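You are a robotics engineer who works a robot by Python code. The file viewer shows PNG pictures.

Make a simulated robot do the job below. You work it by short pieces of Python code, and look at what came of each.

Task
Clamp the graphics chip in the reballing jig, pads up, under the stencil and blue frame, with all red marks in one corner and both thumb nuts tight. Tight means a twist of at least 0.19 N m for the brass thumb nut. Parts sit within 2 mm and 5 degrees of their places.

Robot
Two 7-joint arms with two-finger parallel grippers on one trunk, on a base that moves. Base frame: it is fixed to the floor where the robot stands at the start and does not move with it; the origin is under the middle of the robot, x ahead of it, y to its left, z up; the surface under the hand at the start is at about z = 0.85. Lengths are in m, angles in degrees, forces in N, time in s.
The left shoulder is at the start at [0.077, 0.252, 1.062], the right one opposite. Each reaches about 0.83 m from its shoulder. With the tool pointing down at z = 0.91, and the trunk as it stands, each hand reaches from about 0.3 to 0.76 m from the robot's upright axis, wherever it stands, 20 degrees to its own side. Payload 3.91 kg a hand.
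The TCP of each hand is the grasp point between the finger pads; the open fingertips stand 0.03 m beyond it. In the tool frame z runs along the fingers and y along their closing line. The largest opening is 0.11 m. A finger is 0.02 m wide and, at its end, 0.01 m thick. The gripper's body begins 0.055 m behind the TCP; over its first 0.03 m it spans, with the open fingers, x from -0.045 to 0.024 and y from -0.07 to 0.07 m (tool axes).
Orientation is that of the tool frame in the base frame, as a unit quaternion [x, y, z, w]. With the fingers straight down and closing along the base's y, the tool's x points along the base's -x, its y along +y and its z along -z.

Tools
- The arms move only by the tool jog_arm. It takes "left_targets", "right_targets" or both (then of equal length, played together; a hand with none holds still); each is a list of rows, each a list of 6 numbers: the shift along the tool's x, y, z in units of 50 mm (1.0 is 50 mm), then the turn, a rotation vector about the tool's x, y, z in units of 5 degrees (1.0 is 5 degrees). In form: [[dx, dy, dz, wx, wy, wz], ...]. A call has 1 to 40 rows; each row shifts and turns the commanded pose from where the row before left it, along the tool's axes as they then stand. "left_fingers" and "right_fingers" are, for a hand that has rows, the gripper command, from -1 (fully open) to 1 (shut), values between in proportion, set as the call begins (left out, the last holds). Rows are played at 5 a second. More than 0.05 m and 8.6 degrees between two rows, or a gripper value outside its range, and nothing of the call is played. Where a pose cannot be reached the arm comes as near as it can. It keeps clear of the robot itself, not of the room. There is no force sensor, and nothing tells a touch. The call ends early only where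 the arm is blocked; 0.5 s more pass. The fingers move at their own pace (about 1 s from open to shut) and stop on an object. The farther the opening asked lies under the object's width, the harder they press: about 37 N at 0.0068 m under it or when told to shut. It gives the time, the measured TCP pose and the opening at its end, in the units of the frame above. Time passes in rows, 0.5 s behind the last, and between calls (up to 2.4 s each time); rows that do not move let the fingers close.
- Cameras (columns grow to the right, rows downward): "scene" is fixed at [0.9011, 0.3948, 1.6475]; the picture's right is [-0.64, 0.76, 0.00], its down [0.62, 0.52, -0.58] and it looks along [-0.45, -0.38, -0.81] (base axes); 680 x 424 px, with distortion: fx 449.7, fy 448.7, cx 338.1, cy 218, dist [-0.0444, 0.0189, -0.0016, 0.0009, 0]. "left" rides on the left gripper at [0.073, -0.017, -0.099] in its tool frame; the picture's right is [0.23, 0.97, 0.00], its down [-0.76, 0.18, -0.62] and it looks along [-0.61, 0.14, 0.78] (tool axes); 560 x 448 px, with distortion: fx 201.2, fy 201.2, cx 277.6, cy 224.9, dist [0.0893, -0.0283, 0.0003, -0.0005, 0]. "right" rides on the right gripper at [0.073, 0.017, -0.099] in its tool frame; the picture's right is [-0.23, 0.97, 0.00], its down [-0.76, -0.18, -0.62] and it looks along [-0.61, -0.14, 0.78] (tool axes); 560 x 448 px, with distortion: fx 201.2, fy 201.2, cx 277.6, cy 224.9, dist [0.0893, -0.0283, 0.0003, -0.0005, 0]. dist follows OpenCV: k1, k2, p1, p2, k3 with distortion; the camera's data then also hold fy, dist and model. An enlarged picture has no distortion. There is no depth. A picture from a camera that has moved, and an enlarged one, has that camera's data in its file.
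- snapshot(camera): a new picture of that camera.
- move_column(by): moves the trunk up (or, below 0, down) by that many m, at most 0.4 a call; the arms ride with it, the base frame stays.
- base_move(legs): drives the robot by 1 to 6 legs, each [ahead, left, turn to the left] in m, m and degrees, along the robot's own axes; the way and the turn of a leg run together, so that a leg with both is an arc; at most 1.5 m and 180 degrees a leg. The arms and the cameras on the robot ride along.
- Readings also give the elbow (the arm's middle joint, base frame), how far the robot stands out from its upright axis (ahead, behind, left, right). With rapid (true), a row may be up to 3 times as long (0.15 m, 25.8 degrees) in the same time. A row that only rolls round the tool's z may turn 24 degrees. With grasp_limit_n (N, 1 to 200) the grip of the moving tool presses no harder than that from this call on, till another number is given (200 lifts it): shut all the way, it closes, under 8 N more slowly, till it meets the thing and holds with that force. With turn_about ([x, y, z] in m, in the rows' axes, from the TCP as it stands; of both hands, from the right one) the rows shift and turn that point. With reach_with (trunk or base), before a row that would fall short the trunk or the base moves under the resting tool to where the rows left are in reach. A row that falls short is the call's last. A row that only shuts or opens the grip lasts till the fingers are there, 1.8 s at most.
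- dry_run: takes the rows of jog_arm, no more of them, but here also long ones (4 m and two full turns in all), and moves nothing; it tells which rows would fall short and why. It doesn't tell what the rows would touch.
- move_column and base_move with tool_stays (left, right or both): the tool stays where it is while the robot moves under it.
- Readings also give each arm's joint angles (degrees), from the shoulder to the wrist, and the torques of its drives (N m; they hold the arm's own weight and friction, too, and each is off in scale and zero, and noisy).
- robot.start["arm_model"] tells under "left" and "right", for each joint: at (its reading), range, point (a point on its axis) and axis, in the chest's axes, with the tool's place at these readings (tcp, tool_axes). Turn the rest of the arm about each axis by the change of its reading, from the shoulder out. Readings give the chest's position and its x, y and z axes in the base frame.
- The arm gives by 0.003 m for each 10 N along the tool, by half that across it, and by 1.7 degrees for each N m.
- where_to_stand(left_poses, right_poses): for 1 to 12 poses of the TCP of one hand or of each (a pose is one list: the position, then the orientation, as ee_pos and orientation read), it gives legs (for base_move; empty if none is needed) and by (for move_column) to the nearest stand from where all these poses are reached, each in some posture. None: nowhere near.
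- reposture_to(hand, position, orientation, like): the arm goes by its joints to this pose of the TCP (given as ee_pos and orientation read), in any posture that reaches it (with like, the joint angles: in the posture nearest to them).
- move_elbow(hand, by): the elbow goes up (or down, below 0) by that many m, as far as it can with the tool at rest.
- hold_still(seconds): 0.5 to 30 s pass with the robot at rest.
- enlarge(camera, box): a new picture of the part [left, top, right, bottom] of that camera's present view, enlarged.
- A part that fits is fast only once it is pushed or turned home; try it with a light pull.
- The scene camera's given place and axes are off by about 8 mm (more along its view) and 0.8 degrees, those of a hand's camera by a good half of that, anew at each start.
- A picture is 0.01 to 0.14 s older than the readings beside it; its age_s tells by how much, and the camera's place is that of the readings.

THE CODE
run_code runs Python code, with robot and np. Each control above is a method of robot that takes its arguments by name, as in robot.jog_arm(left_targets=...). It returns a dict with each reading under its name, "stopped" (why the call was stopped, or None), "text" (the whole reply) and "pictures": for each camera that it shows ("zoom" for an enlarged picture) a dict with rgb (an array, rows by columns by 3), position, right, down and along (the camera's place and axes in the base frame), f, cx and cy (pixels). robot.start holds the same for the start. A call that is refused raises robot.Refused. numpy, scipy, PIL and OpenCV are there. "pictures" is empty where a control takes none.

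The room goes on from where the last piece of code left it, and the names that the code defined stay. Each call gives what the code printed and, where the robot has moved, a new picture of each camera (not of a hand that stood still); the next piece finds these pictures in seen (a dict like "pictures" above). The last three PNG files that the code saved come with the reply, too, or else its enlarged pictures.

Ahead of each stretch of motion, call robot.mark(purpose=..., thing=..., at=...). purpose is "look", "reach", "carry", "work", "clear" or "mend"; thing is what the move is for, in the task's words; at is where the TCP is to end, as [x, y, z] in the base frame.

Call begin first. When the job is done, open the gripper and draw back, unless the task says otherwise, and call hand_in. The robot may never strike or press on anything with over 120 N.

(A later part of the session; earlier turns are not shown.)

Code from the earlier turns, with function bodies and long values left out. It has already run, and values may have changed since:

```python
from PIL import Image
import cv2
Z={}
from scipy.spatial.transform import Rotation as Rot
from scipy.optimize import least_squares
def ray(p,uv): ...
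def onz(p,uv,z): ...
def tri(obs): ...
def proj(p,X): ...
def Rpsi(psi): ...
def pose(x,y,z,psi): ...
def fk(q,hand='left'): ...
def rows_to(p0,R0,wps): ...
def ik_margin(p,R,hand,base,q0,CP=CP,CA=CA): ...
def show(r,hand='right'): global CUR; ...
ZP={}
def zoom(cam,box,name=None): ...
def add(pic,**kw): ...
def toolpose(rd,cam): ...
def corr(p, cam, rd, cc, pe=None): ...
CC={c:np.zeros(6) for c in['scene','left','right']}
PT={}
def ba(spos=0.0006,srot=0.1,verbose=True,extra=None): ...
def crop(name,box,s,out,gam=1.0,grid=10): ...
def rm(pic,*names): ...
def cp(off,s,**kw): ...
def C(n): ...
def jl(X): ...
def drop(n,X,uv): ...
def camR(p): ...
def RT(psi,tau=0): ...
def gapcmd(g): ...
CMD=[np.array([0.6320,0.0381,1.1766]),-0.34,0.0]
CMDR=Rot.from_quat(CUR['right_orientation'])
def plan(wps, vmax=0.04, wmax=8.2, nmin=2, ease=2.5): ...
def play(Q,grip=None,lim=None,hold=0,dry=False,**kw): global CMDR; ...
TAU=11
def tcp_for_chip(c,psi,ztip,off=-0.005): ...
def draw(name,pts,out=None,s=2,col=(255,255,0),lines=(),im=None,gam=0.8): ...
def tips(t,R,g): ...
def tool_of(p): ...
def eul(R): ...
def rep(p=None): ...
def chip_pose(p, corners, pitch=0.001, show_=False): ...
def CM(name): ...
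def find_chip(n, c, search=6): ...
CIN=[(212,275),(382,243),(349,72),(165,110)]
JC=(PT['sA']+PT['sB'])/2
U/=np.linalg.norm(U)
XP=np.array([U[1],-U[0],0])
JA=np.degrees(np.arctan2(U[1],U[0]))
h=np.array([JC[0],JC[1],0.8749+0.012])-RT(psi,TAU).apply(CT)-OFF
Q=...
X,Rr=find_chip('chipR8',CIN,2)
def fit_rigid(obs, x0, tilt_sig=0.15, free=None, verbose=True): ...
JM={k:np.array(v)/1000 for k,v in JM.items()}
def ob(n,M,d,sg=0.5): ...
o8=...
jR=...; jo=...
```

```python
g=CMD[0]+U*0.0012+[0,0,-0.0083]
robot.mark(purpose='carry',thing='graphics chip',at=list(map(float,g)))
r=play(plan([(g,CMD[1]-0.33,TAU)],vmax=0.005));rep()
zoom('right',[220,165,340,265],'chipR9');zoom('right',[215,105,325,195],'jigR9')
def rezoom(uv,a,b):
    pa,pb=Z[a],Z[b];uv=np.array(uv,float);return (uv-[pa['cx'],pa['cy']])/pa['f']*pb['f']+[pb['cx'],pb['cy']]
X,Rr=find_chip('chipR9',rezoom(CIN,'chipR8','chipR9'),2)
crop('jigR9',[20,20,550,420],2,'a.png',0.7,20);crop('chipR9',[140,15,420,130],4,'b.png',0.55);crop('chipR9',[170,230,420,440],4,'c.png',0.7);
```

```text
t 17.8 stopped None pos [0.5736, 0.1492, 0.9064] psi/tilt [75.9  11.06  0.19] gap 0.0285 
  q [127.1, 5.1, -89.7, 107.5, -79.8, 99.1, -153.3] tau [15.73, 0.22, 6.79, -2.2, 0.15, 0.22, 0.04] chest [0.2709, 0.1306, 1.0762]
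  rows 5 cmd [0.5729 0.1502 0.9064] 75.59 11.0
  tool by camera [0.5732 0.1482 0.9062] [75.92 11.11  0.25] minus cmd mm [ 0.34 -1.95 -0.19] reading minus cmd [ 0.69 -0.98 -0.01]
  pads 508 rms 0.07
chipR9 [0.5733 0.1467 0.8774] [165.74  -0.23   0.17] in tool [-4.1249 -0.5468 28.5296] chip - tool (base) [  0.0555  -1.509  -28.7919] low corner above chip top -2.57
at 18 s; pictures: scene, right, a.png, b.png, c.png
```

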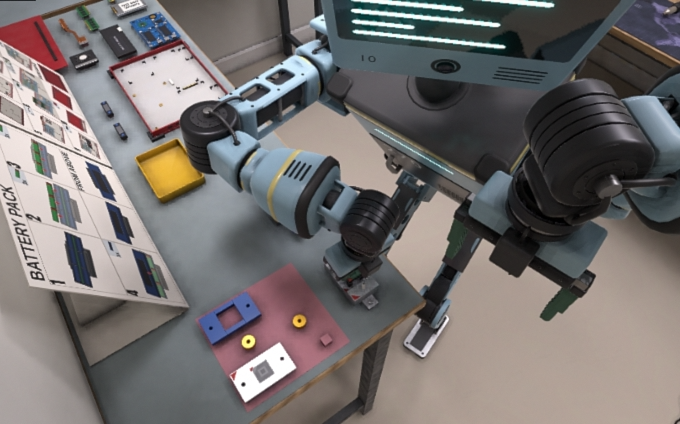

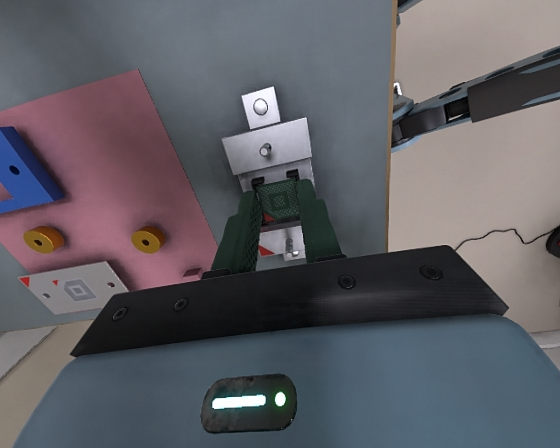

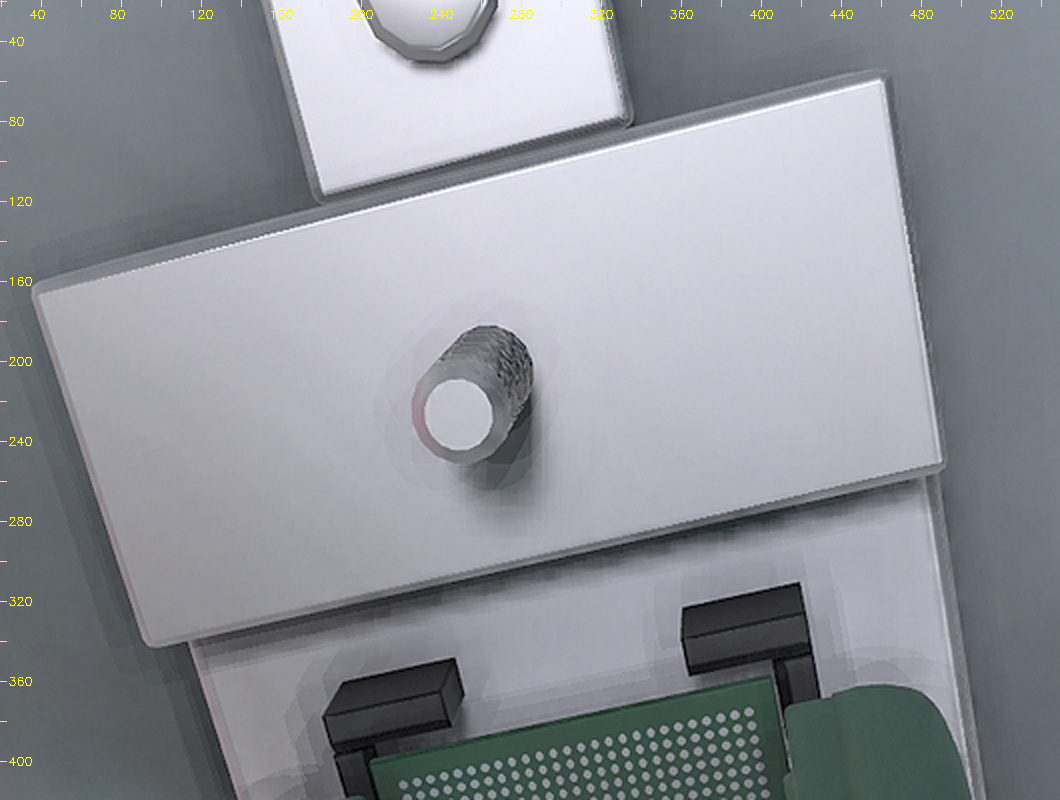

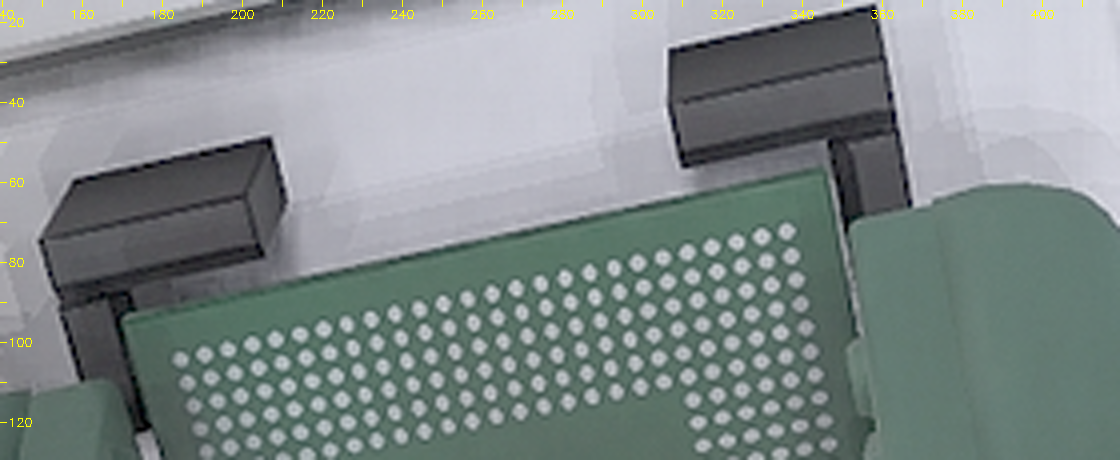

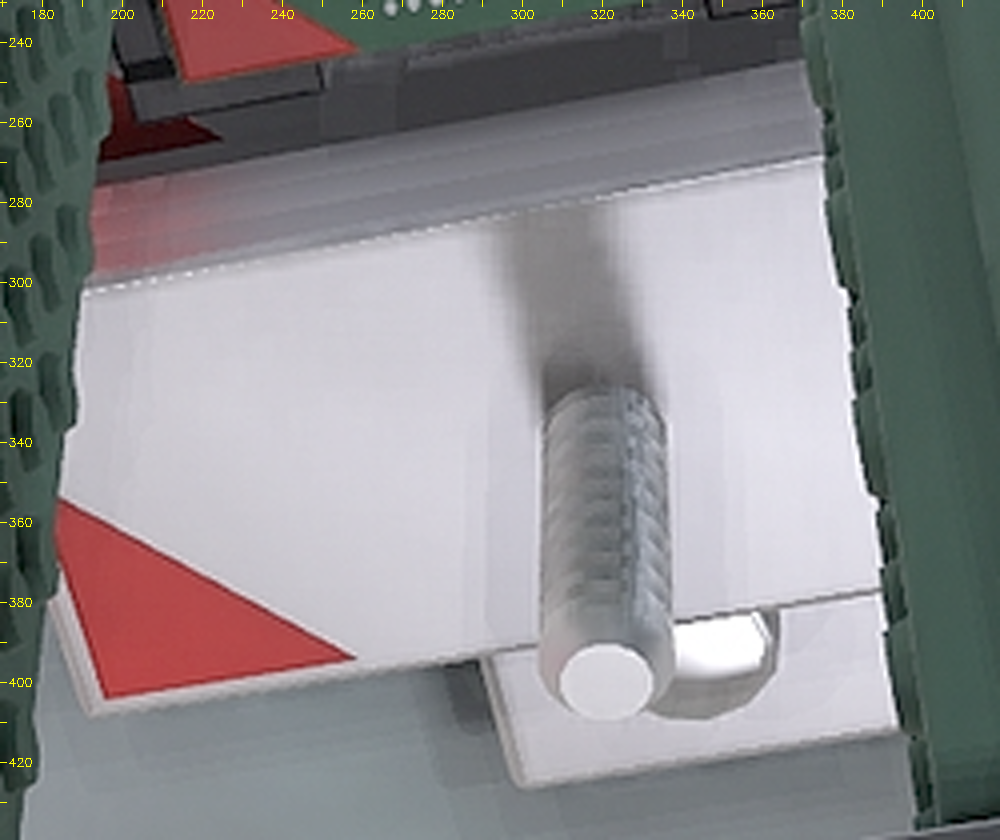

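```python
JM['gpp2']=np.array([17.7,-8.8,0])/1000
o9=ob('jigR9',JM,cp((20,20),2,sA=(458.5,414.5)),0.3)+ob('jigR9',JM,cp((20,20),2,Apo=(40,296),Amo=(882,80),Ami=(939,463),Api=(148,640)),1)+ob('chipR9',JM,cp((140,15),4,gpm=(40,241),gpm2=(246,195),gmm=(884,57),gmm2=(672,104)),0.5)+ob('chipR9',JM,cp((170,230),4,sB=(607,682)),0.3)+ob('chipR9',JM,cp((170,230),4,Bpp=(96,710),gpp=(137,124),gpp2=(322,91)),1)
for ts in(0.15,5):
    jo,jR=fit_rigid(o9,[JC[0],JC[1],0.8749,JA],ts)
    print('chip in jig mm',jR.inv().apply(X-jo)*1000,(jR.inv()*Rr).as_euler('ZYX',degrees=True))
t,R=tool_of(Z['chipR9']);print([ (jR.inv().apply(t+R.apply([x,0,0.03])-jo)*1000).round(1) for x in(-0.01,0.01)])
```

```text
fit [ 0.5735  0.1469  0.8731 75.609   0.2413  0.0138] res [ 0.4 -0.2  0.9 -1.4 -1.6  1.1 -2.3 -0.4  2.8 -1.2 -0.8 -0.5  0.   0.   1.1 -0.1 -2.2 -0.   0.3  1.3  1.  -0.4 -0.1  0.4  1.  -0. ] sd mm [0.04 0.04 0.11]
chip in jig mm [-0.2579  0.1608  4.3132] [90.1339 -0.213  -0.0746]
  fit [ 0.5735  0.1469  0.8732 75.5957  0.3796  0.0137] res [ 0.5  0.5  0.5 -1.7 -1.3  0.7 -2.1 -0.5  2.6 -1.4 -1.  -0.7 -0.1 -0.2  1.3 -0.3 -2.2 -0.2  0.3  1.3  0.9 -0.7 -0.1  0.3  1.  -0.1] sd mm [0.04 0.04 0.12]
chip in jig mm [-0.223   0.149   4.2287] [90.1478 -0.2127 -0.2128]
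[array([5.3, 0.7, 1.7]), array([-14.4,   0.6,   5.4])]
at 18 s; pictures: none, as the robot has not moved
```

```python
g=CMD[0]+U*0.0003+XP*0.00016+[0,0,-0.0048]
robot.mark(purpose='carry',thing='graphics chip',at=list(map(float,g)))
r=play(plan([(g,CMD[1]-0.1,TAU)],vmax=0.002));rep()
zoom('right',[220,165,340,265],'chipR10');zoom('right',[215,105,325,195],'jigR10')
X,Rr=find_chip('chipR10',rezoom(CIN,'chipR8','chipR10'),2)
crop('jigR10',[20,20,550,420],2,'a.png',0.7,20);crop('chipR10',[140,5,420,120],4,'b.png',0.55);crop('chipR10',[170,220,420,440],4,'c.png',0.7);
```

```text
t 19.0 stopped None pos [0.575, 0.1495, 0.903] psi/tilt [75.89 11.13  0.09] gap 0.0286 
  q [126.8, 5.1, -90.1, 107.6, -80.4, 98.8, -153.2] tau [14.25, -0.49, 6.06, -1.82, 0.07, -0.04, 0.04] chest [0.2708, 0.1307, 1.0762]
  rows 5 cmd [0.5731 0.1504 0.9016] 75.49 11.0
  tool by camera [0.5732 0.1496 0.9025] [75.95 11.2   0.14] minus cmd mm [ 0.03 -0.8   0.86] reading minus cmd [ 1.86 -0.93  1.39]
  pads 508 rms 0.08
chipR10 [0.5733 0.1481 0.8737] [165.76  -0.16   0.19] in tool [-4.1139 -0.5583 28.4754] chip - tool (base) [  0.111   -1.5703 -28.7333] low corner above chip top -2.64
at 19 s; pictures: scene, right, a.png, b.png, c.png
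```

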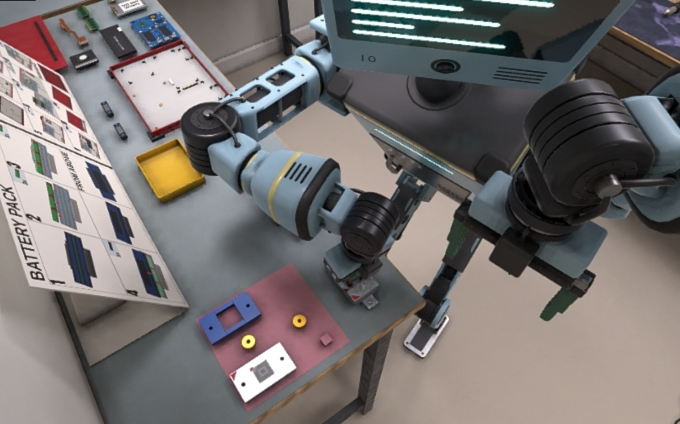

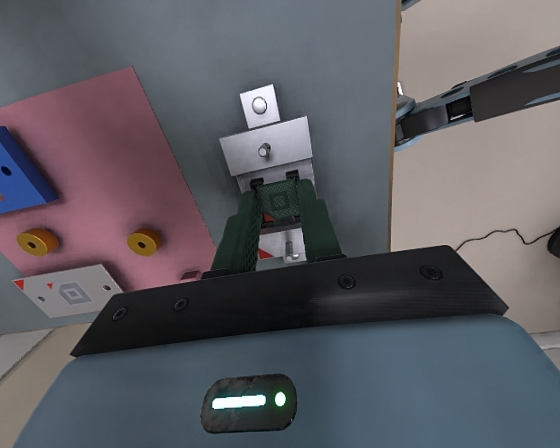

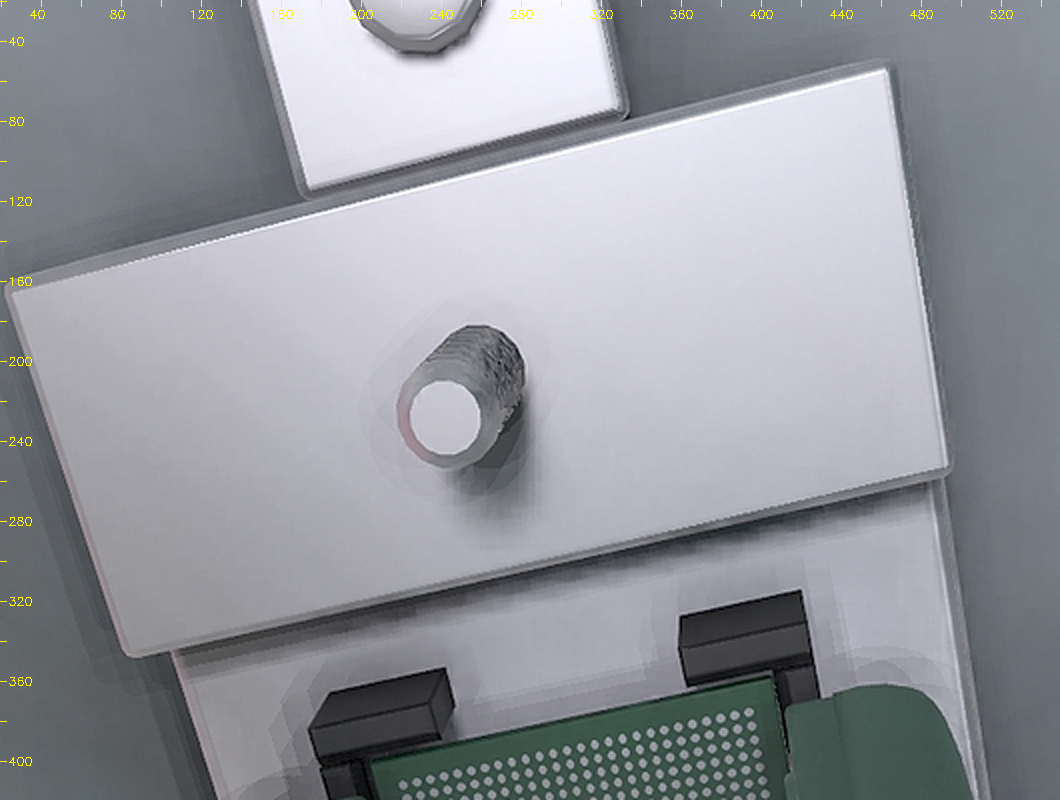

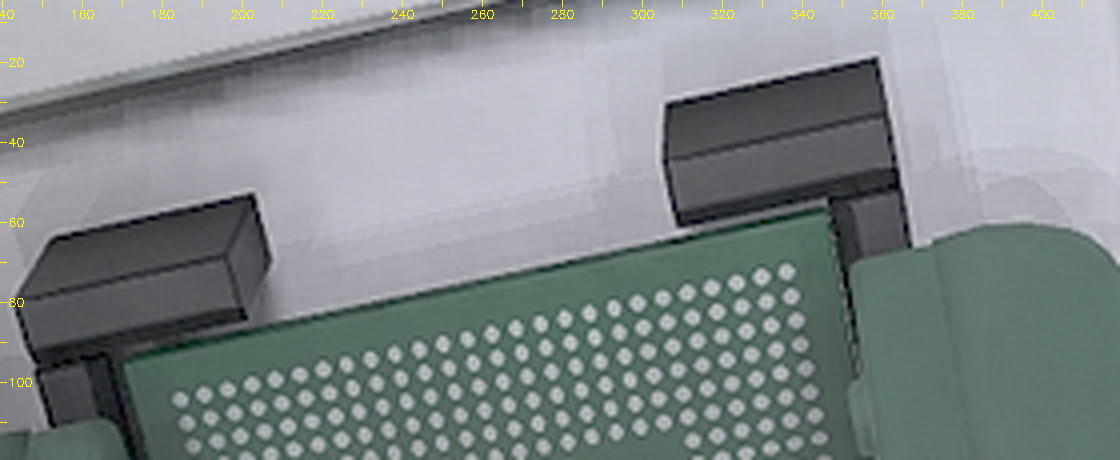

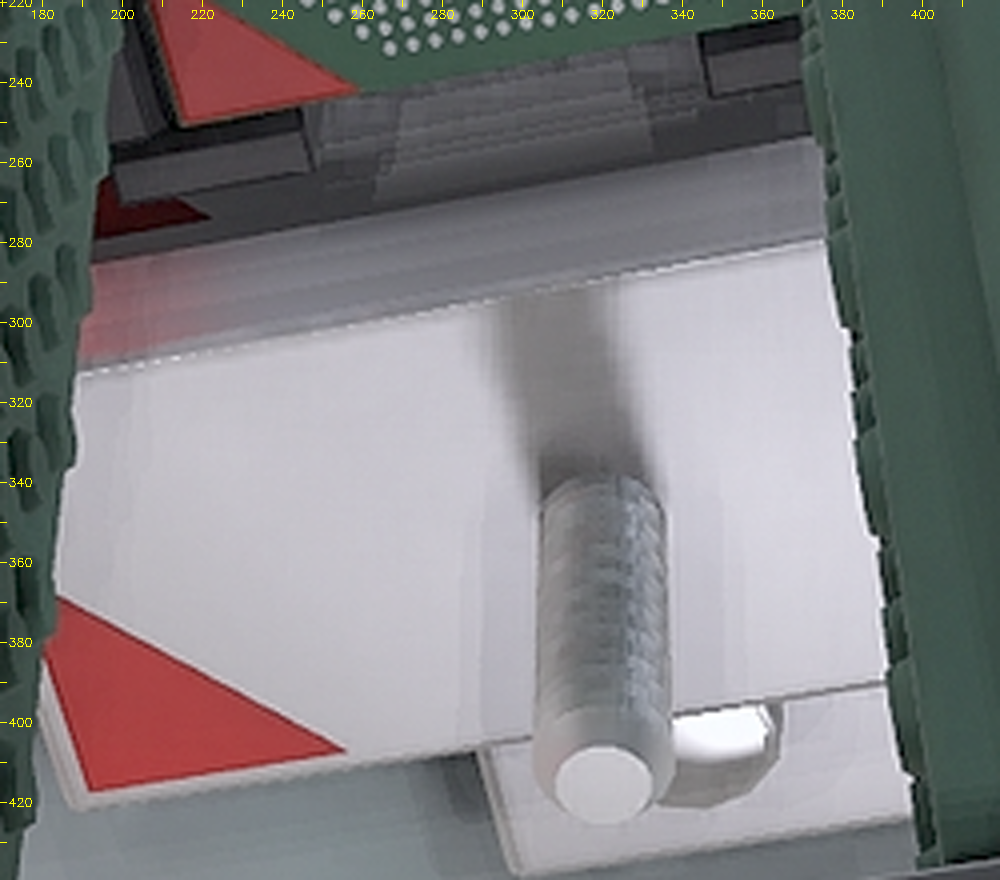

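```python
o10=ob('jigR10',JM,cp((20,20),2,sA=(445.5,417.5)),0.3)+ob('jigR10',JM,cp((20,20),2,Apo=(12,295),Amo=(887,70),Ami=(946,466),Api=(127,652)),1)+ob('chipR10',JM,cp((140,5),4,gpm=(17,301),gpm2=(227,254),gmm=(887,113),gmm2=(666,162)),0.5)+ob('chipR10',JM,cp((170,220),4,sB=(603,785)),0.3)+ob('chipR10',JM,cp((170,220),4,Bpp=(80,805),gpp=(122,206),gpp2=(313,170)),1)
for ts in(0.15,5):
    jo,jR=fit_rigid(o10,[JC[0],JC[1],0.8749,JA],ts)
    print('chip in jig mm',jR.inv().apply(X-jo)*1000,(jR.inv()*Rr).as_euler('ZYX',degrees=True))
```

```text
fit [ 0.5734  0.1477  0.8745 75.6577  0.32    0.004 ] res [ 0.2 -0.3  2.  -1.9 -1.8  1.  -2.7  0.3  3.2 -2.4 -2.   0.1  0.2  0.6  1.   0.  -1.6 -0.2  0.7  1.2  1.  -0.8 -0.4  0.3  0.5  0.5] sd mm [0.04 0.04 0.11]
chip in jig mm [ 0.3282  0.1678 -0.7398] [90.1078 -0.1529 -0.1302]
  fit [ 0.5733  0.1477  0.8746 75.6402  0.4877 -0.0035] res [ 0.3  0.5  1.4 -2.3 -1.4  0.6 -2.4  0.1  2.9 -2.6 -2.3 -0.1  0.   0.4  1.2 -0.2 -1.5 -0.4  0.8  1.2  0.9 -1.2 -0.5  0.1  0.5  0.3] sd mm [0.04 0.04 0.11]
chip in jig mm [ 0.3853  0.1546 -0.8389] [90.1257 -0.16   -0.2979]
at 19 s; pictures: none, as the robot has not moved
```

```python
robot.mark(purpose='clear',thing='graphics chip',at=list(map(float,CMD[0])))
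r=robot.jog_arm(right_targets=[[0]*6],right_fingers=gapcmd(0.04));show(r)
SC=(PT['sh1']+PT['sh2'])/2;d=PT['sh2']-PT['sh1'];SA=np.degrees(np.arctan2(d[1],d[0]));print(SC,SA)
OFF=np.array([0.0007,-0.0006,0.0008])
h=SC+[0,0,0.05]-OFF
Q=plan([(CMD[0]+[0,0,0.03],74,10),(np.array([0.68,0.15,0.965]),32,4),(h+[-0.006,0,0.022],SA+4,0),(h,SA,0)])
play(Q,dry=True)
assert r['right_finger_gap']>0.035
robot.mark(purpose='reach',thing='stencil',at=list(map(float,h)))
r=play(Q,grip=gapcmd(0.065));rep()
zoom('scene',[295,235,408,310],'jigS11');zoom('right',[190,110,370,270],'stenR11');zoom('scene',[205,325,318,410],'stenS11');
```

```text
t 19.8 stopped None pos [0.5733, 0.1496, 0.9016] psi/tilt [75.47 11.14  0.05] gap 0.0407 
  q [126.7, 5.1, -90.2, 107.6, -80.5, 98.7, -152.9] tau [15.52, 1.02, 6.63, -1.83, 0.19, 0.21, 0.02] chest [0.2709, 0.1308, 1.0761]
[0.8112 0.1485 0.8642] -14.320444739506017
15 every row is in reach
t 23.3 stopped None pos [0.8113, 0.1482, 0.9132] psi/tilt [-14.25   0.01   0.11] gap 0.0656 
  q [127.3, 0.0, -92.0, 57.0, -84.6, 91.0, -108.8] tau [20.83, 0.47, 5.56, -1.64, 0.17, 0.0, 0.04] chest [0.2709, 0.1307, 1.0758]
  rows 15 cmd [0.8105 0.1491 0.9134] -14.32 0.0
  tool by camera [0.8099 0.1494 0.9128] [-14.33  -0.03   0.14] minus cmd mm [-0.58  0.29 -0.56] reading minus cmd [ 0.8  -0.89 -0.16]
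at 23 s; pictures: scene, right, 090_zoom.png, 091_zoom.png, 092_zoom.png
```

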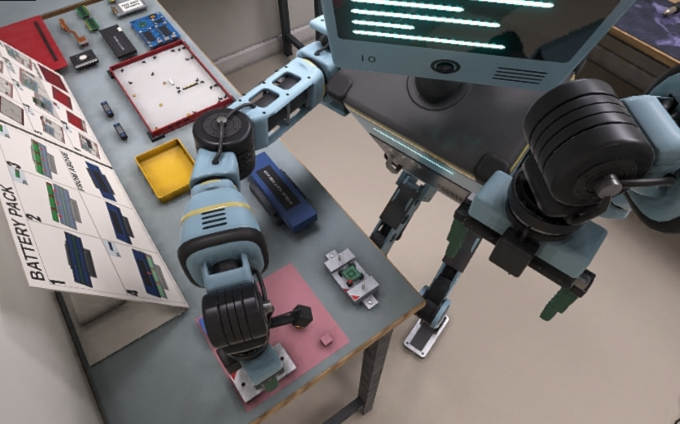

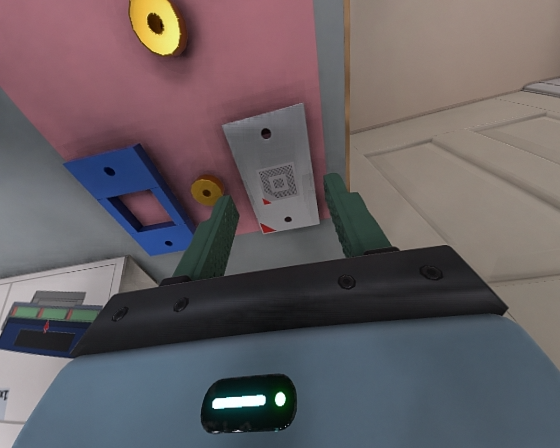

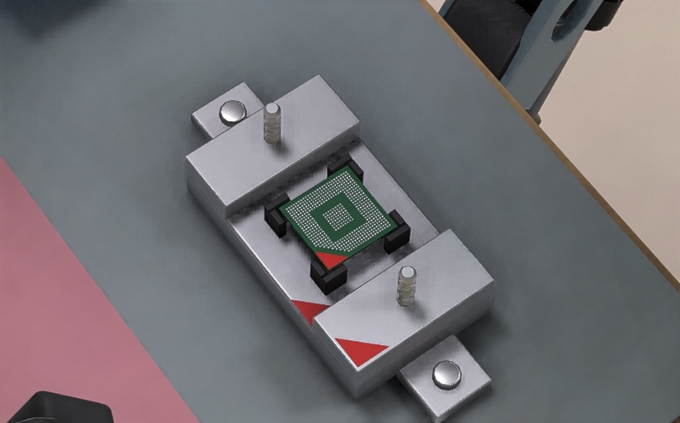

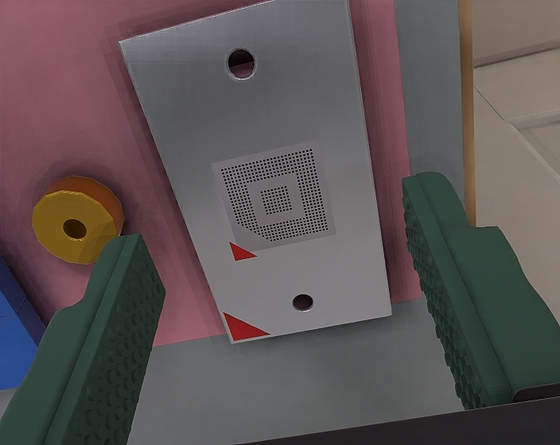

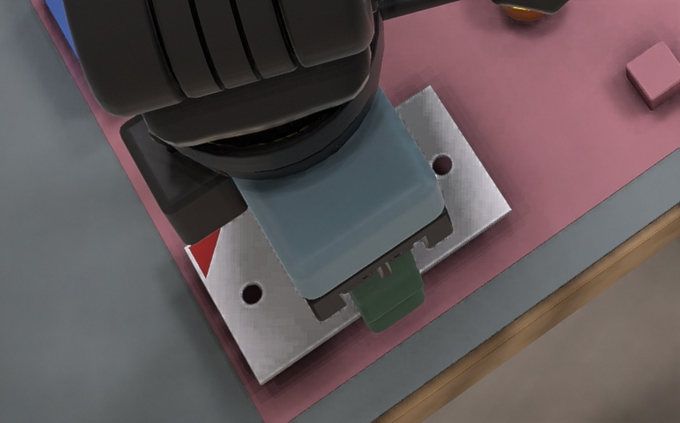

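```python
X,Rr=find_chip('jigS11',[(327,271),(398,225),(347,164),(279,209)],2)
print('chip vs jig',(X-JC)@U*1000,(X-JC)@XP*1000,X[2])
# height free of the grid's scale: where the ray to its centre meets the jig's axis
o,d=ray(CM('jigS11'),proj(CM('jigS11'),X)[0]);k=((JC-o)[:2]@d[:2])/(d[:2]@d[:2]);print('z on the axis',(o+k*d))
zoom('right',[215,95,335,240],'stenR11b');zoom('right',[235,115,325,230],'stenR11c')
crop('jigS11',[250,145,430,305],5,'a.png',0.7)
crop('stenR11b',[100,0,460,445],2,'b.png',0.8,20);crop('stenR11c',[170,30,400,445],2.5,'c.png',0.8,20);
```

```text
pads 469 rms 0.15
jigS11 [0.5729 0.1468 0.8736] [165.38   0.01  -0.03]
chip vs jig -0.5329458648074608 -0.5093222871296759 0.8736283832505082
z on the axis [0.5735 0.1472 0.875 ]
at 23 s; pictures: a.png, b.png, c.png
```

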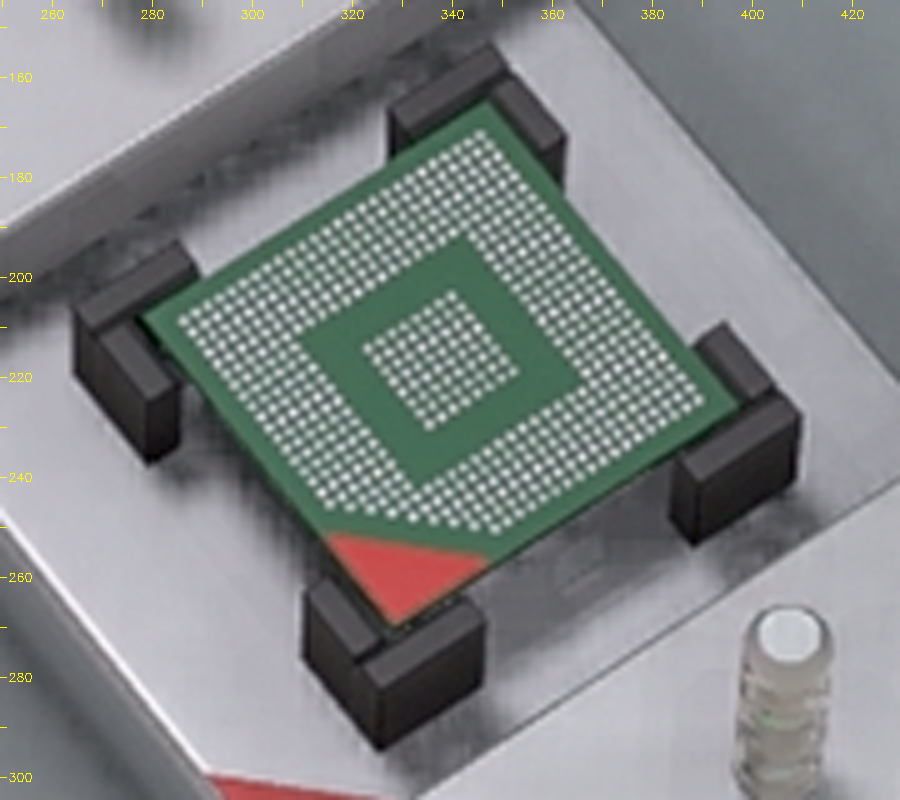

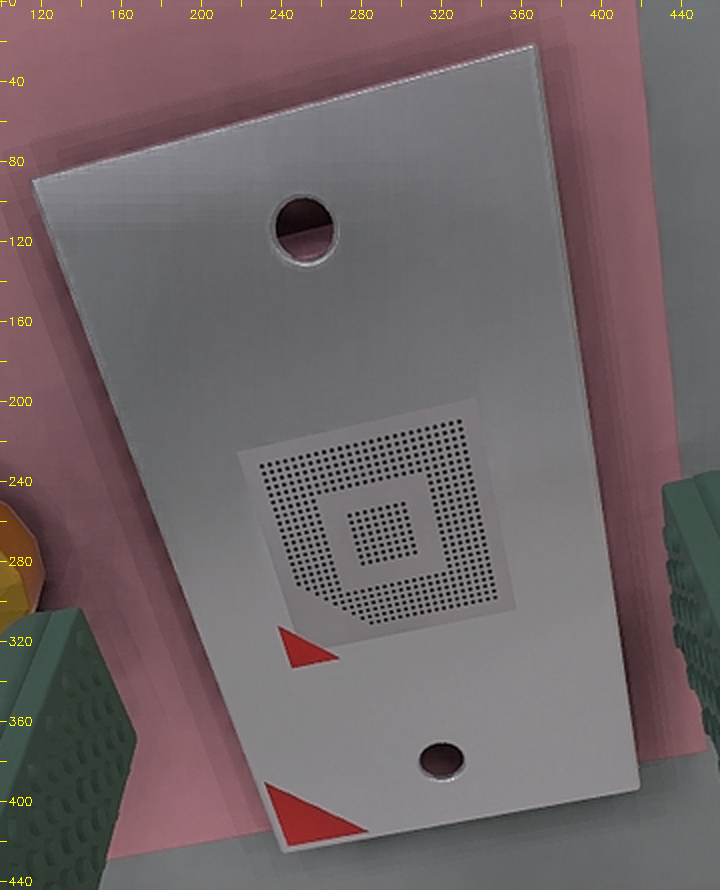

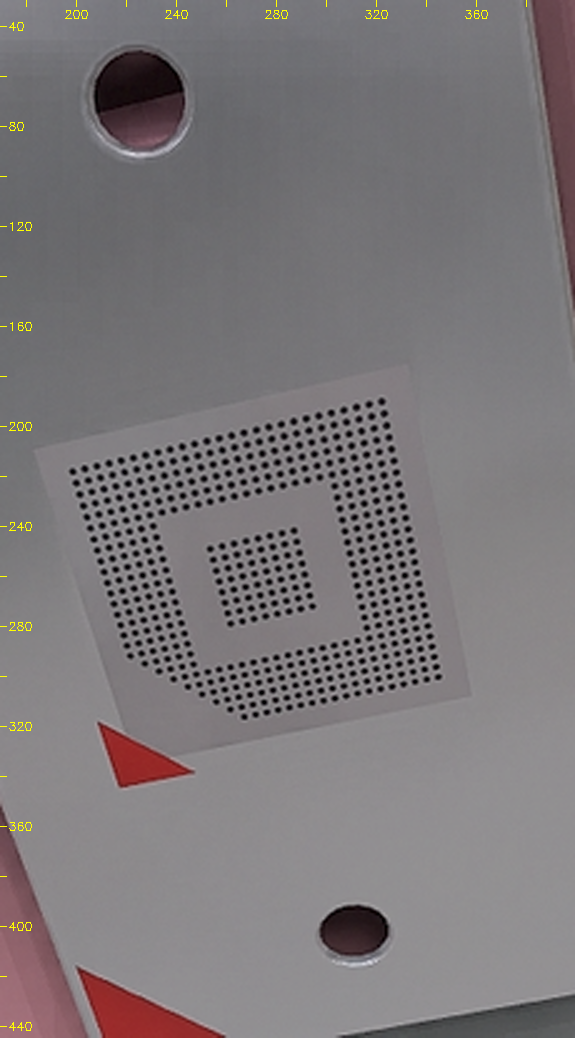

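```python
def sten_pose(n,G,uv):
    H=cv2.getPerspectiveTransform(np.float32(G),np.float32(uv))
    c=cv2.perspectiveTransform(np.float32([[[-14.5,-14.5],[14.5,-14.5],[14.5,14.5],[-14.5,14.5]]]),H)[0]
    p=dict(CM(n));p['rgb']=255-p['rgb']
    X,Rr=chip_pose(p,c)
    Rs=Rr*Rot.from_euler('z',-90,degrees=True)   # x along the holes toward the red end
    t,R=tool_of(Z[n]);print(n,X,Rs.as_euler('ZYX',degrees=True).round(2),'in tool',R.inv().apply(X-t)*1000,(R.inv()*Rs).as_euler('ZYX',degrees=True).round(2))
    return X,Rs
GG=[(12.5,-12.5),(12.5,12.5),(-12.5,12.5),(-3.5,-3.5)]
X,Rs=sten_pose('stenR11c',GG,[(344.5,300),(322,189.5),(198,217.5),(261,279.5)])
def onplane(p,uv,o,R,h=0):
    a,d=ray(p,uv);a=R.inv().apply(a-o);d=R.inv().apply(d);return (a+d*(h-a[2])/d[2])*1000
for k,uv in cp((100,0),2,a=(32,180),b=(536,44),c=(639,790),r=(283,853),h1=(305,229),h2=(441.5,761)).items():print(k,onplane(CM('stenR11b'),uv,X,Rs).round(2))
for k,uv in cp((170,30),2.5,l=(94,103),r=(186,97),lo=(84,104),ro=(195,97),t=(137,50),b=(142,151)).items():print(k,onplane(CM('stenR11c'),uv,X,Rs).round(2))
print('nut2',onplane(CM('stenR11'),(74,229),X,Rs,0.0013))
```

```text
pads 508 rms 0.04
stenR11c [0.8099 0.1494 0.8635] [-14.31   0.18   0.09] in tool [ 0.0786 -0.106  49.2449] [179.97  -0.21 179.94]
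a [-49.86 -27.34   0.  ]
b [-49.91  27.77   0.  ]
c [49.7  27.64  0.  ]
r [ 49.54 -27.68   0.  ]
h1 [-38.19   0.12   0.  ]
h2 [37.6  -0.01  0.  ]
l [-38.7  -3.1   0. ]
r [-37.58   3.34   0.  ]
lo [-38.8   -3.81   0.  ]
ro [-37.43   3.96   0.  ]
t [-41.36   0.79   0.  ]
b [-34.77  -0.66   0.  ]
nut2 [ -5.3146 -59.9986   1.3   ]
at 23 s; pictures: none, as the robot has not moved
```

```python
g=CMD[0]+CMDR.apply([0,0.0004,0.0238])
robot.mark(purpose='reach',thing='stencil',at=list(map(float,g)))
r=play(plan([(g,CMD[1],0)],vmax=0.008))
r=robot.jog_arm(right_targets=[[0]*6],right_fingers=1,grasp_limit_n=15);show(r);rep()
zoom('right',[225,125,335,265],'stenR12')
def sten_guess(n,Xt,Rt):
    # Xt,Rt: expected pose of the stencil in the tool frame
    t,R=tool_of(Z[n]);Rc=R*Rt*Rot.from_euler('z',90,degrees=True)
    return proj(CM(n),t+R.apply(Xt)+Rc.apply(np.c_[np.array(GG)/1000,np.zeros(4)]))
def find_sten(n,Xt,Rt,search=6):
    import io,contextlib
    uv=sten_guess(n,Xt,Rt);best=None
    for dx in np.arange(-search,search+1,1.5):
        for dy in np.arange(-search,search+1,1.5):
            b=io.StringIO()
            try:
                with contextlib.redirect_stdout(b): o=sten_pose(n,GG,uv+[dx,dy])
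            except Exception: continue
            w=b.getvalue().split();k=int(w[1])-200*float(w[3])
            if best is None or k>best[0]:best=(k,o,b.getvalue())
    print(best[2],end='');return best[1]
RST=Rot.from_euler('ZYX',[180,0,180],degrees=True)
X,Rs=find_sten('stenR12',[0,-0.0005,0.0255],RST)
```

```text
t 24.8 stopped None pos [0.8117, 0.1482, 0.8894] psi/tilt [-14.25   0.01   0.11] gap 0.0656 
  q [125.3, 0.2, -93.0, 57.6, -85.8, 89.0, -108.6] tau [20.8, 0.78, 5.34, -1.6, 0.08, -0.03, 0.09] chest [0.2709, 0.1307, 1.0758]
  rows 6 cmd [0.8106 0.1495 0.8896] -14.32 0.0
t 25.8 stopped None pos [0.8118, 0.1482, 0.8893] psi/tilt [-14.25   0.01   0.11] gap 0.0554 
  q [125.3, 0.3, -93.0, 57.7, -85.8, 89.0, -108.6] tau [20.88, 0.13, 5.5, -1.52, 0.13, 0.12, 0.03] chest [0.2709, 0.1307, 1.0758]
  tool by camera [0.8099 0.1491 0.8897] [-14.27  -0.08   0.01] minus cmd mm [-0.71 -0.37  0.14] reading minus cmd [ 1.2  -1.28 -0.26]
  pads 508 rms 0.05
stenR12 [0.81   0.1486 0.8643] [-14.36   0.15  -0.24] in tool [-0.1845 -0.5075 25.3902] [-179.91   -0.23  179.75]
at 26 s; pictures: scene, right, 099_zoom.png
```

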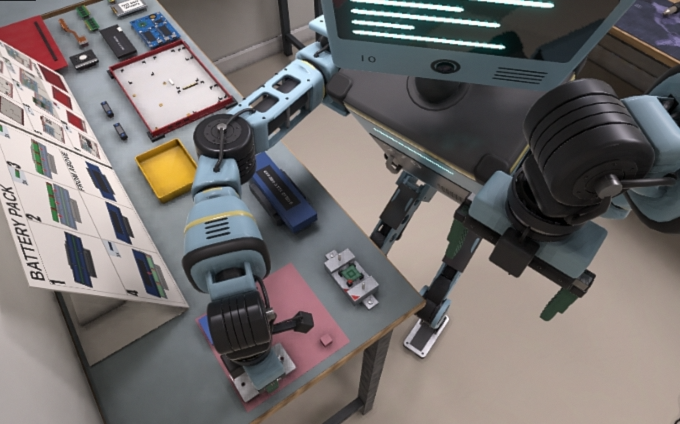

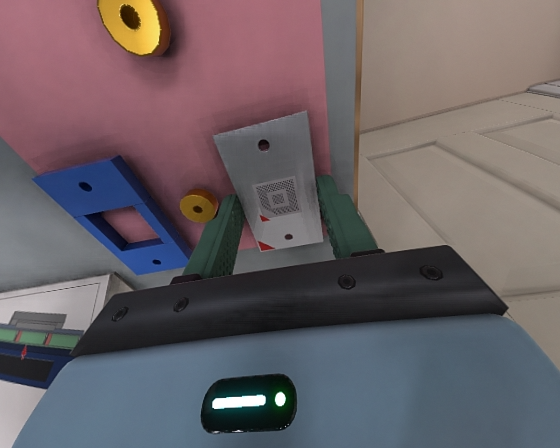

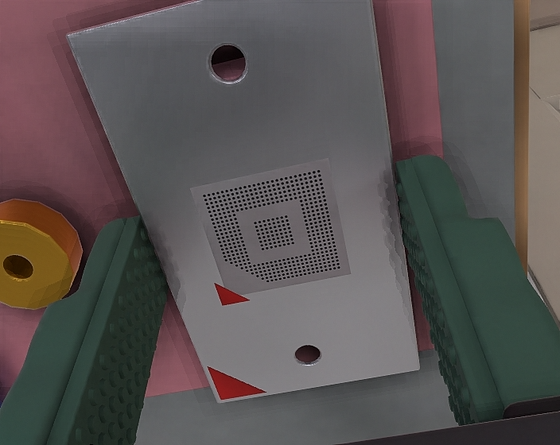

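```python
JCMD=np.array([0.5733,0.1487,0.8737]);JA=75.65
U=np.array([np.cos(np.radians(JA)),np.sin(np.radians(JA)),0]);XP=np.array([U[1],-U[0],0])
ST=np.array([-0.18,-0.51,25.4])/1000
h=JCMD+[0,0,0.026]-RT(JA).apply(ST)
Q=plan([(CMD[0]+[-0.002,0,0.03],SA+3,0),(np.array([0.70,0.15,0.96]),28,0),(h+[0.006,0,0.022],JA-5,0),(h,JA,0)],vmax=0.035)
play(Q,dry=True)
robot.mark(purpose='carry',thing='stencil',at=list(map(float,h)))
r=play(Q);rep()
zoom('right',[225,125,335,265],'stenR13')
X,Rs=find_sten('stenR13',ST,RST,3)
zoom('right',[215,85,315,165],'holeR13');zoom('scene',[295,235,408,310],'jigS13');zoom('left',[90,8,195,92],'jigL13');
```

```text
14 every row is in reach
t 29.1 stopped None pos [0.5755, 0.1478, 0.9259] psi/tilt [75.78  0.25  0.05] gap 0.0555 
  q [129.6, 11.2, -85.9, 114.4, -81.4, 92.3, -152.1] tau [14.74, 0.03, 6.9, -2.26, 0.16, 0.07, 0.09] chest [0.2724, 0.1308, 1.0681]
  rows 14 cmd [0.5728 0.1487 0.9251] 75.65 0.0
  tool by camera [0.5737 0.1483 0.9264] [75.59  0.21 -0.07] minus cmd mm [ 0.9  -0.36  1.26] reading minus cmd [ 2.74 -0.85  0.8 ]
  pads 508 rms 0.05
stenR13 [0.5742 0.1483 0.901 ] [75.5   0.44 -0.31] in tool [-0.1832 -0.5055 25.3868] [-179.91   -0.23  179.76]
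at 29 s; pictures: scene, right, 105_zoom.png, 106_zoom.png, 107_zoom.png
```

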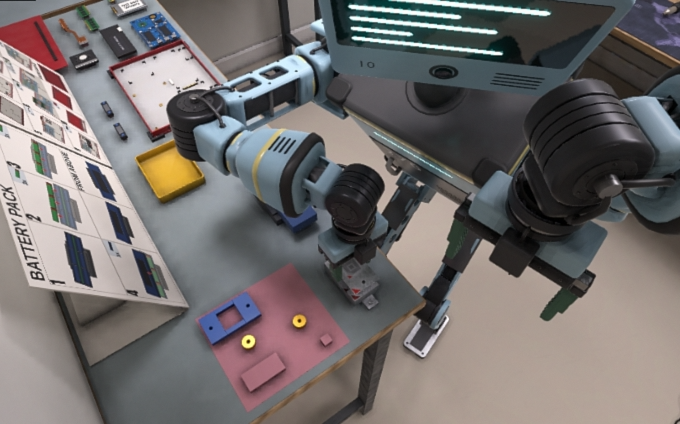

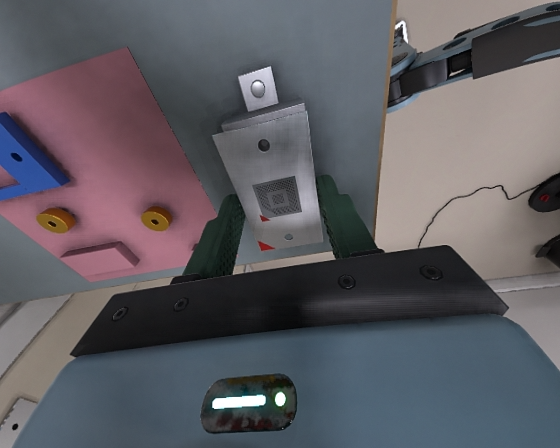

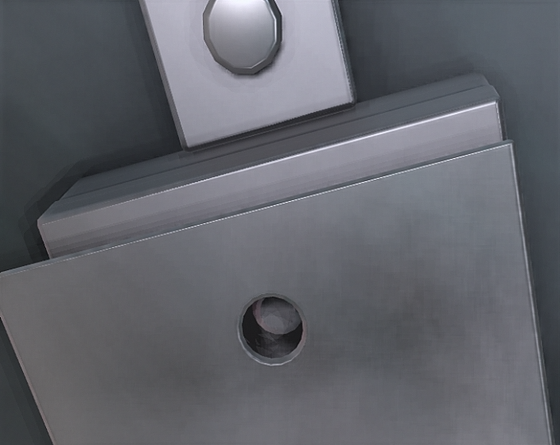

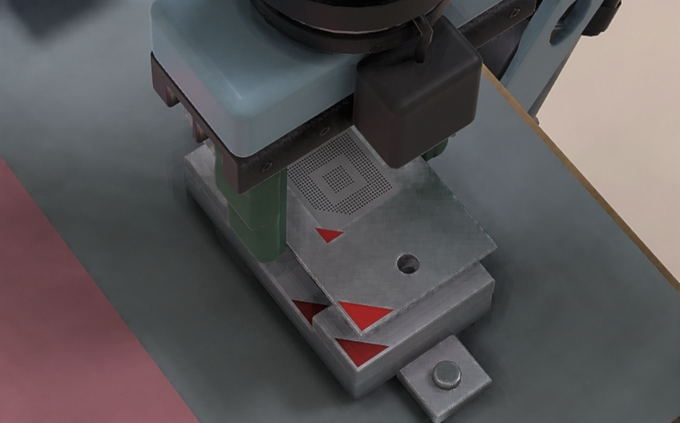

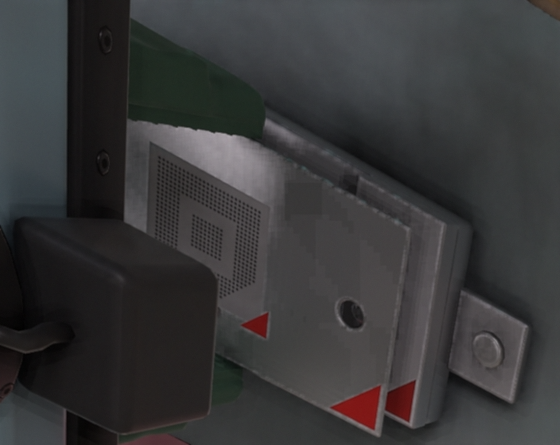

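```python
zoom('right',[0,35,215,250],'matR13')
im1=crop('holeR13',[225,280,325,380],6,None,0.6);im2=crop('jigS13',[382,240,432,290],12,None,0.6);im3=crop('jigL13',[320,285,380,345],10,None,0.5)
Image.fromarray(np.hstack([im1,im2,im3])).save('a.png')
Image.fromarray(np.hstack([crop('holeR13',[20,190,100,270],6,None,0.6),crop('holeR13',[450,70,530,150],6,None,0.6)])).save('b.png')
crop('matR13',[40,0,520,445],2,'c.png',0.8,20);
```

```text
at 29 s; pictures: a.png, b.png, c.png
```

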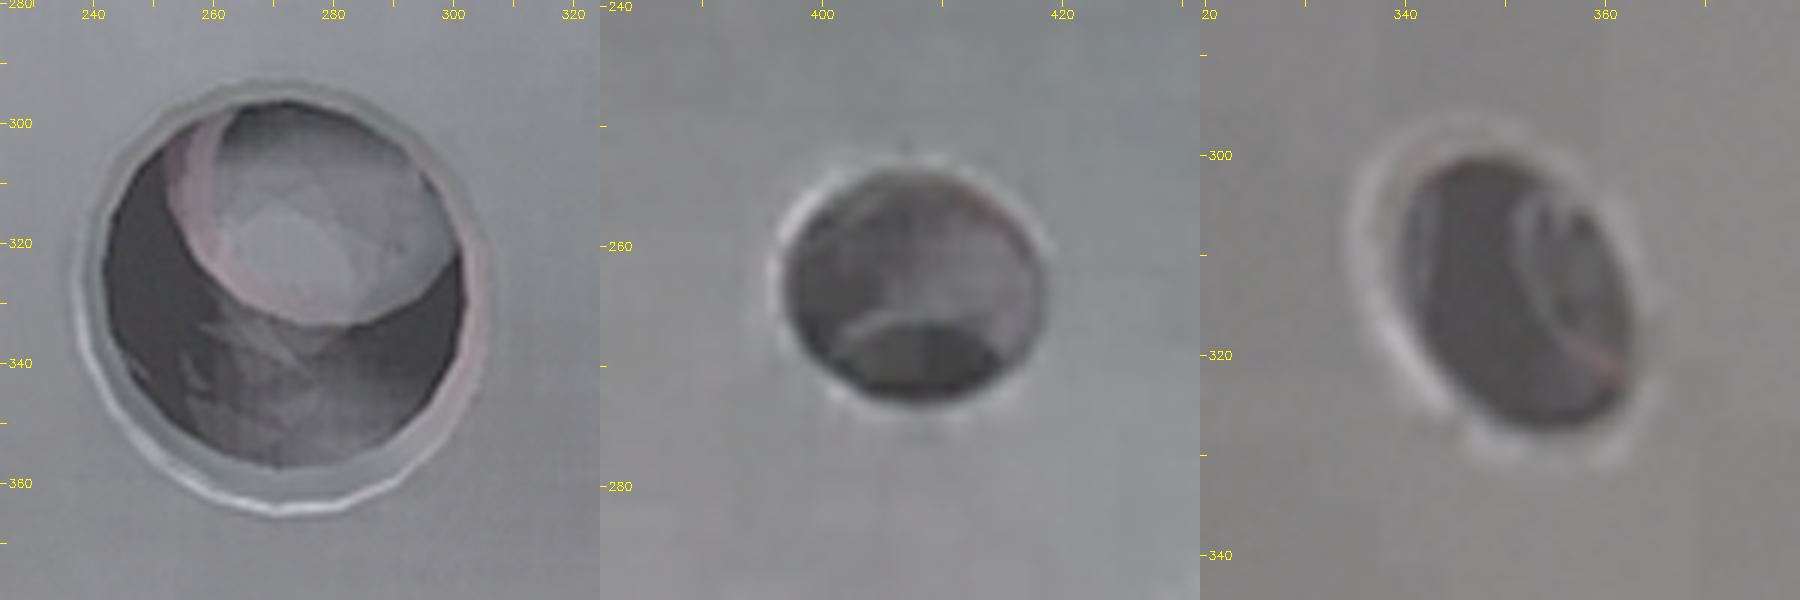

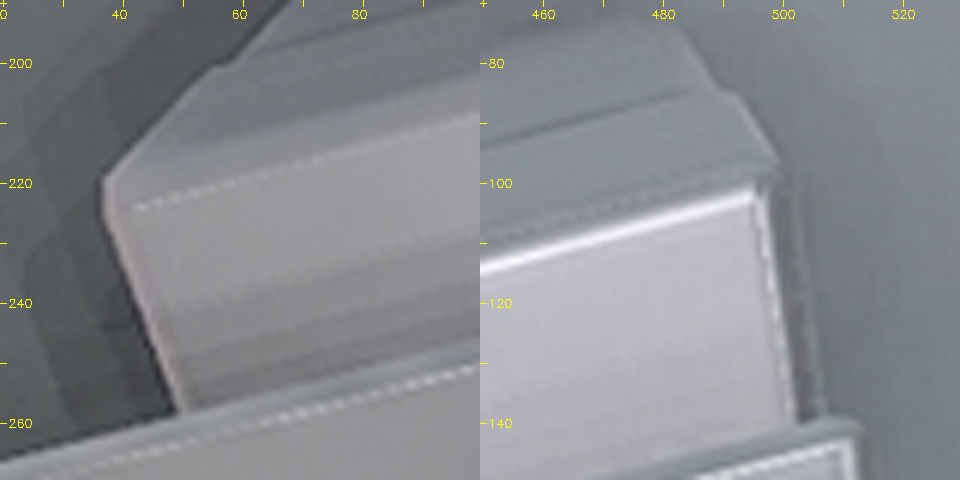

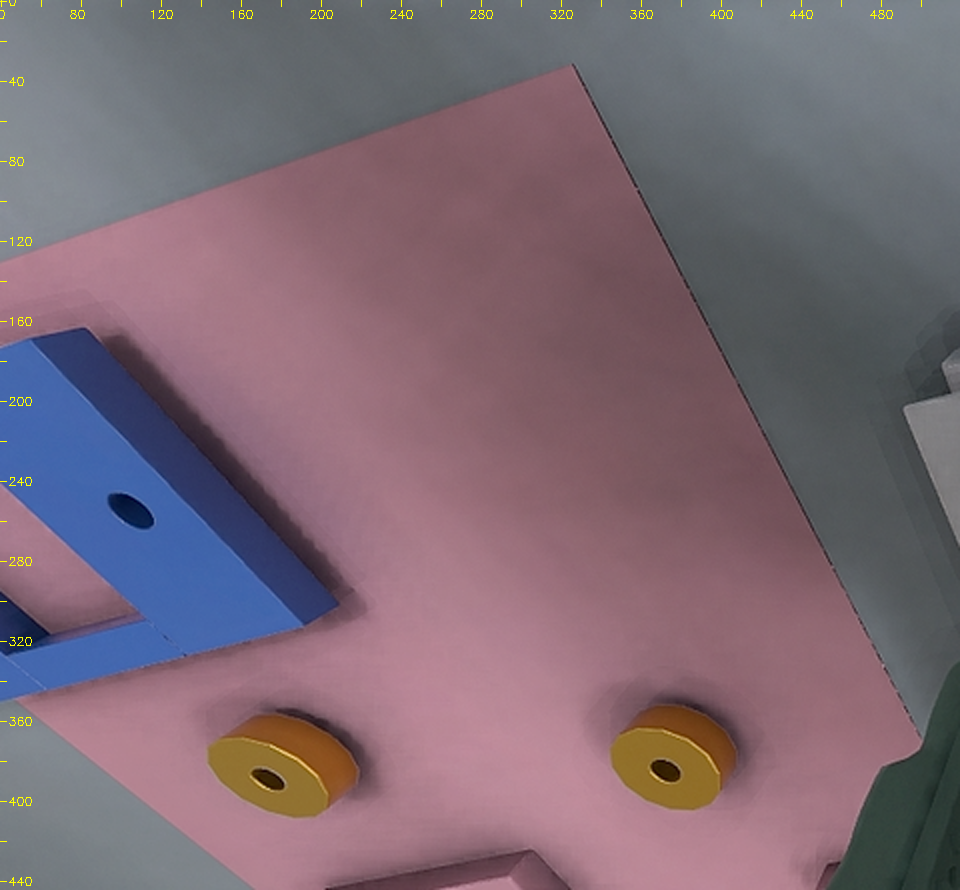

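```python
JW=JC-[0,0,0.02];JRW=Rot.from_euler('z',np.degrees(np.arctan2(*(PT['sB']-PT['sA'])[1::-1])),degrees=True)
for k in['nut1','nut2','fh1','f_a','f_b','mat3','fh2']: JM[k]=JRW.inv().apply(PT[k]-JW)
o13=ob('holeR13',JM,dict(sA=(279.5,311.5)),0.7)+ob('holeR13',JM,dict(Apo=(41.5,224),Amo=(495.5,102)),0.7)+ob('matR13',JM,cp((40,0),2,mat3=(573,64),fh1=(131,510),f_a=(31,339),f_b=(304,626),nut2=(267,778),nut1=(665,770)),0.7)
for ts in(0.15,5):
    jo,jR=fit_rigid(o13,[JC[0],JC[1],0.8749,JA],ts)
    print('stencil in jig mm',jR.inv().apply(X-jo)*1000,(jR.inv()*Rs).as_euler('ZYX',degrees=True))
    for sg in(-1,1):print('  hole',jR.inv().apply(X+Rs.apply([sg*0.038,0,0])-jo)*1000)
# resting cameras
for n,uvh,uvs in[('jigS13',(407.6,262.7),None),('jigL13',(349.3,313.3),None)]:
    for z in(0.9005,0.9015):print(n,z,JRW.inv().apply(onz(CM(n),uvh,z)-JW)*1000)
print(JRW.inv().apply(onz(CM('jigS11'),(407,271.5),JC[2])-JW)*1000)
Xs,Rss=sten_pose('jigS13',GG,proj(CM('jigS13'),X+(Rs*Rot.from_euler('z',90,degrees=True)).apply(np.c_[np.array(GG)/1000,np.zeros(4)]))) if False else (None,None)
print('frame thickness',drop('frame',PT['f_b'],(514.5,182.5)))
p=corr(Z['matR13'],'right',ZP['matR13'],CC['right']);Xb=onz(p,(191.5,312.5),0.8665);s=least_squares(lambda h:(proj(p,Xb-[0,0,h[0]])[0]-(209,301)),[0.005]);print(s.x,s.fun)
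print('nut thickness',drop('frame',onz(C('frame'),(439.5,377.3),0.8655),(443.5,390.5)))
```

```text
fit [ 0.5736  0.1482  0.8755 75.5988  0.0634  0.2109] res [-2.6 -1.4  3.  -0.5  0.4  1.4 -1.   0.2 -0.8 -0.4 -1.3  0.1  0.9 -0.3  1.   1.2  0.6  1.4] sd mm [0.07 0.05 0.28]
stencil in jig mm [ 0.1972 -0.4861 25.4778] [-0.1006  0.3747 -0.5236]
  hole [-37.8019  -0.4194  25.7263]
  hole [38.1964 -0.5528 25.2294]
  fit [ 0.5736  0.1482  0.8756 75.6053  0.0833  0.2636] res [-2.8 -1.1  2.7 -0.5  0.7  1.3 -1.2 -0.  -0.7 -0.5 -1.2  0.1  1.  -0.4  1.3  1.   0.6  1.3] sd mm [0.08 0.05 0.35]
stencil in jig mm [ 0.2143 -0.4838 25.3519] [-0.1074  0.3546 -0.5763]
  hole [-37.7849  -0.4126  25.5871]
  hole [38.2135 -0.555  25.1167]
jigS13 0.9005 [37.4862 -0.1261 25.6412]
jigS13 0.9015 [37.8695 -0.4742 26.6412]
jigL13 0.9005 [36.7    -0.632  25.6412]
jigL13 0.9015 [37.0935 -0.3937 26.6412]
[37.7449 -0.2593 20.    ]
frame thickness (np.float64(7.99), array([ 1.5, -0.5]))
[0.0097] [0.4901 0.8261]
nut thickness (np.float64(10.67), array([ 2. , -0.9]))
at 29 s; pictures: none, as the robot has not moved
```

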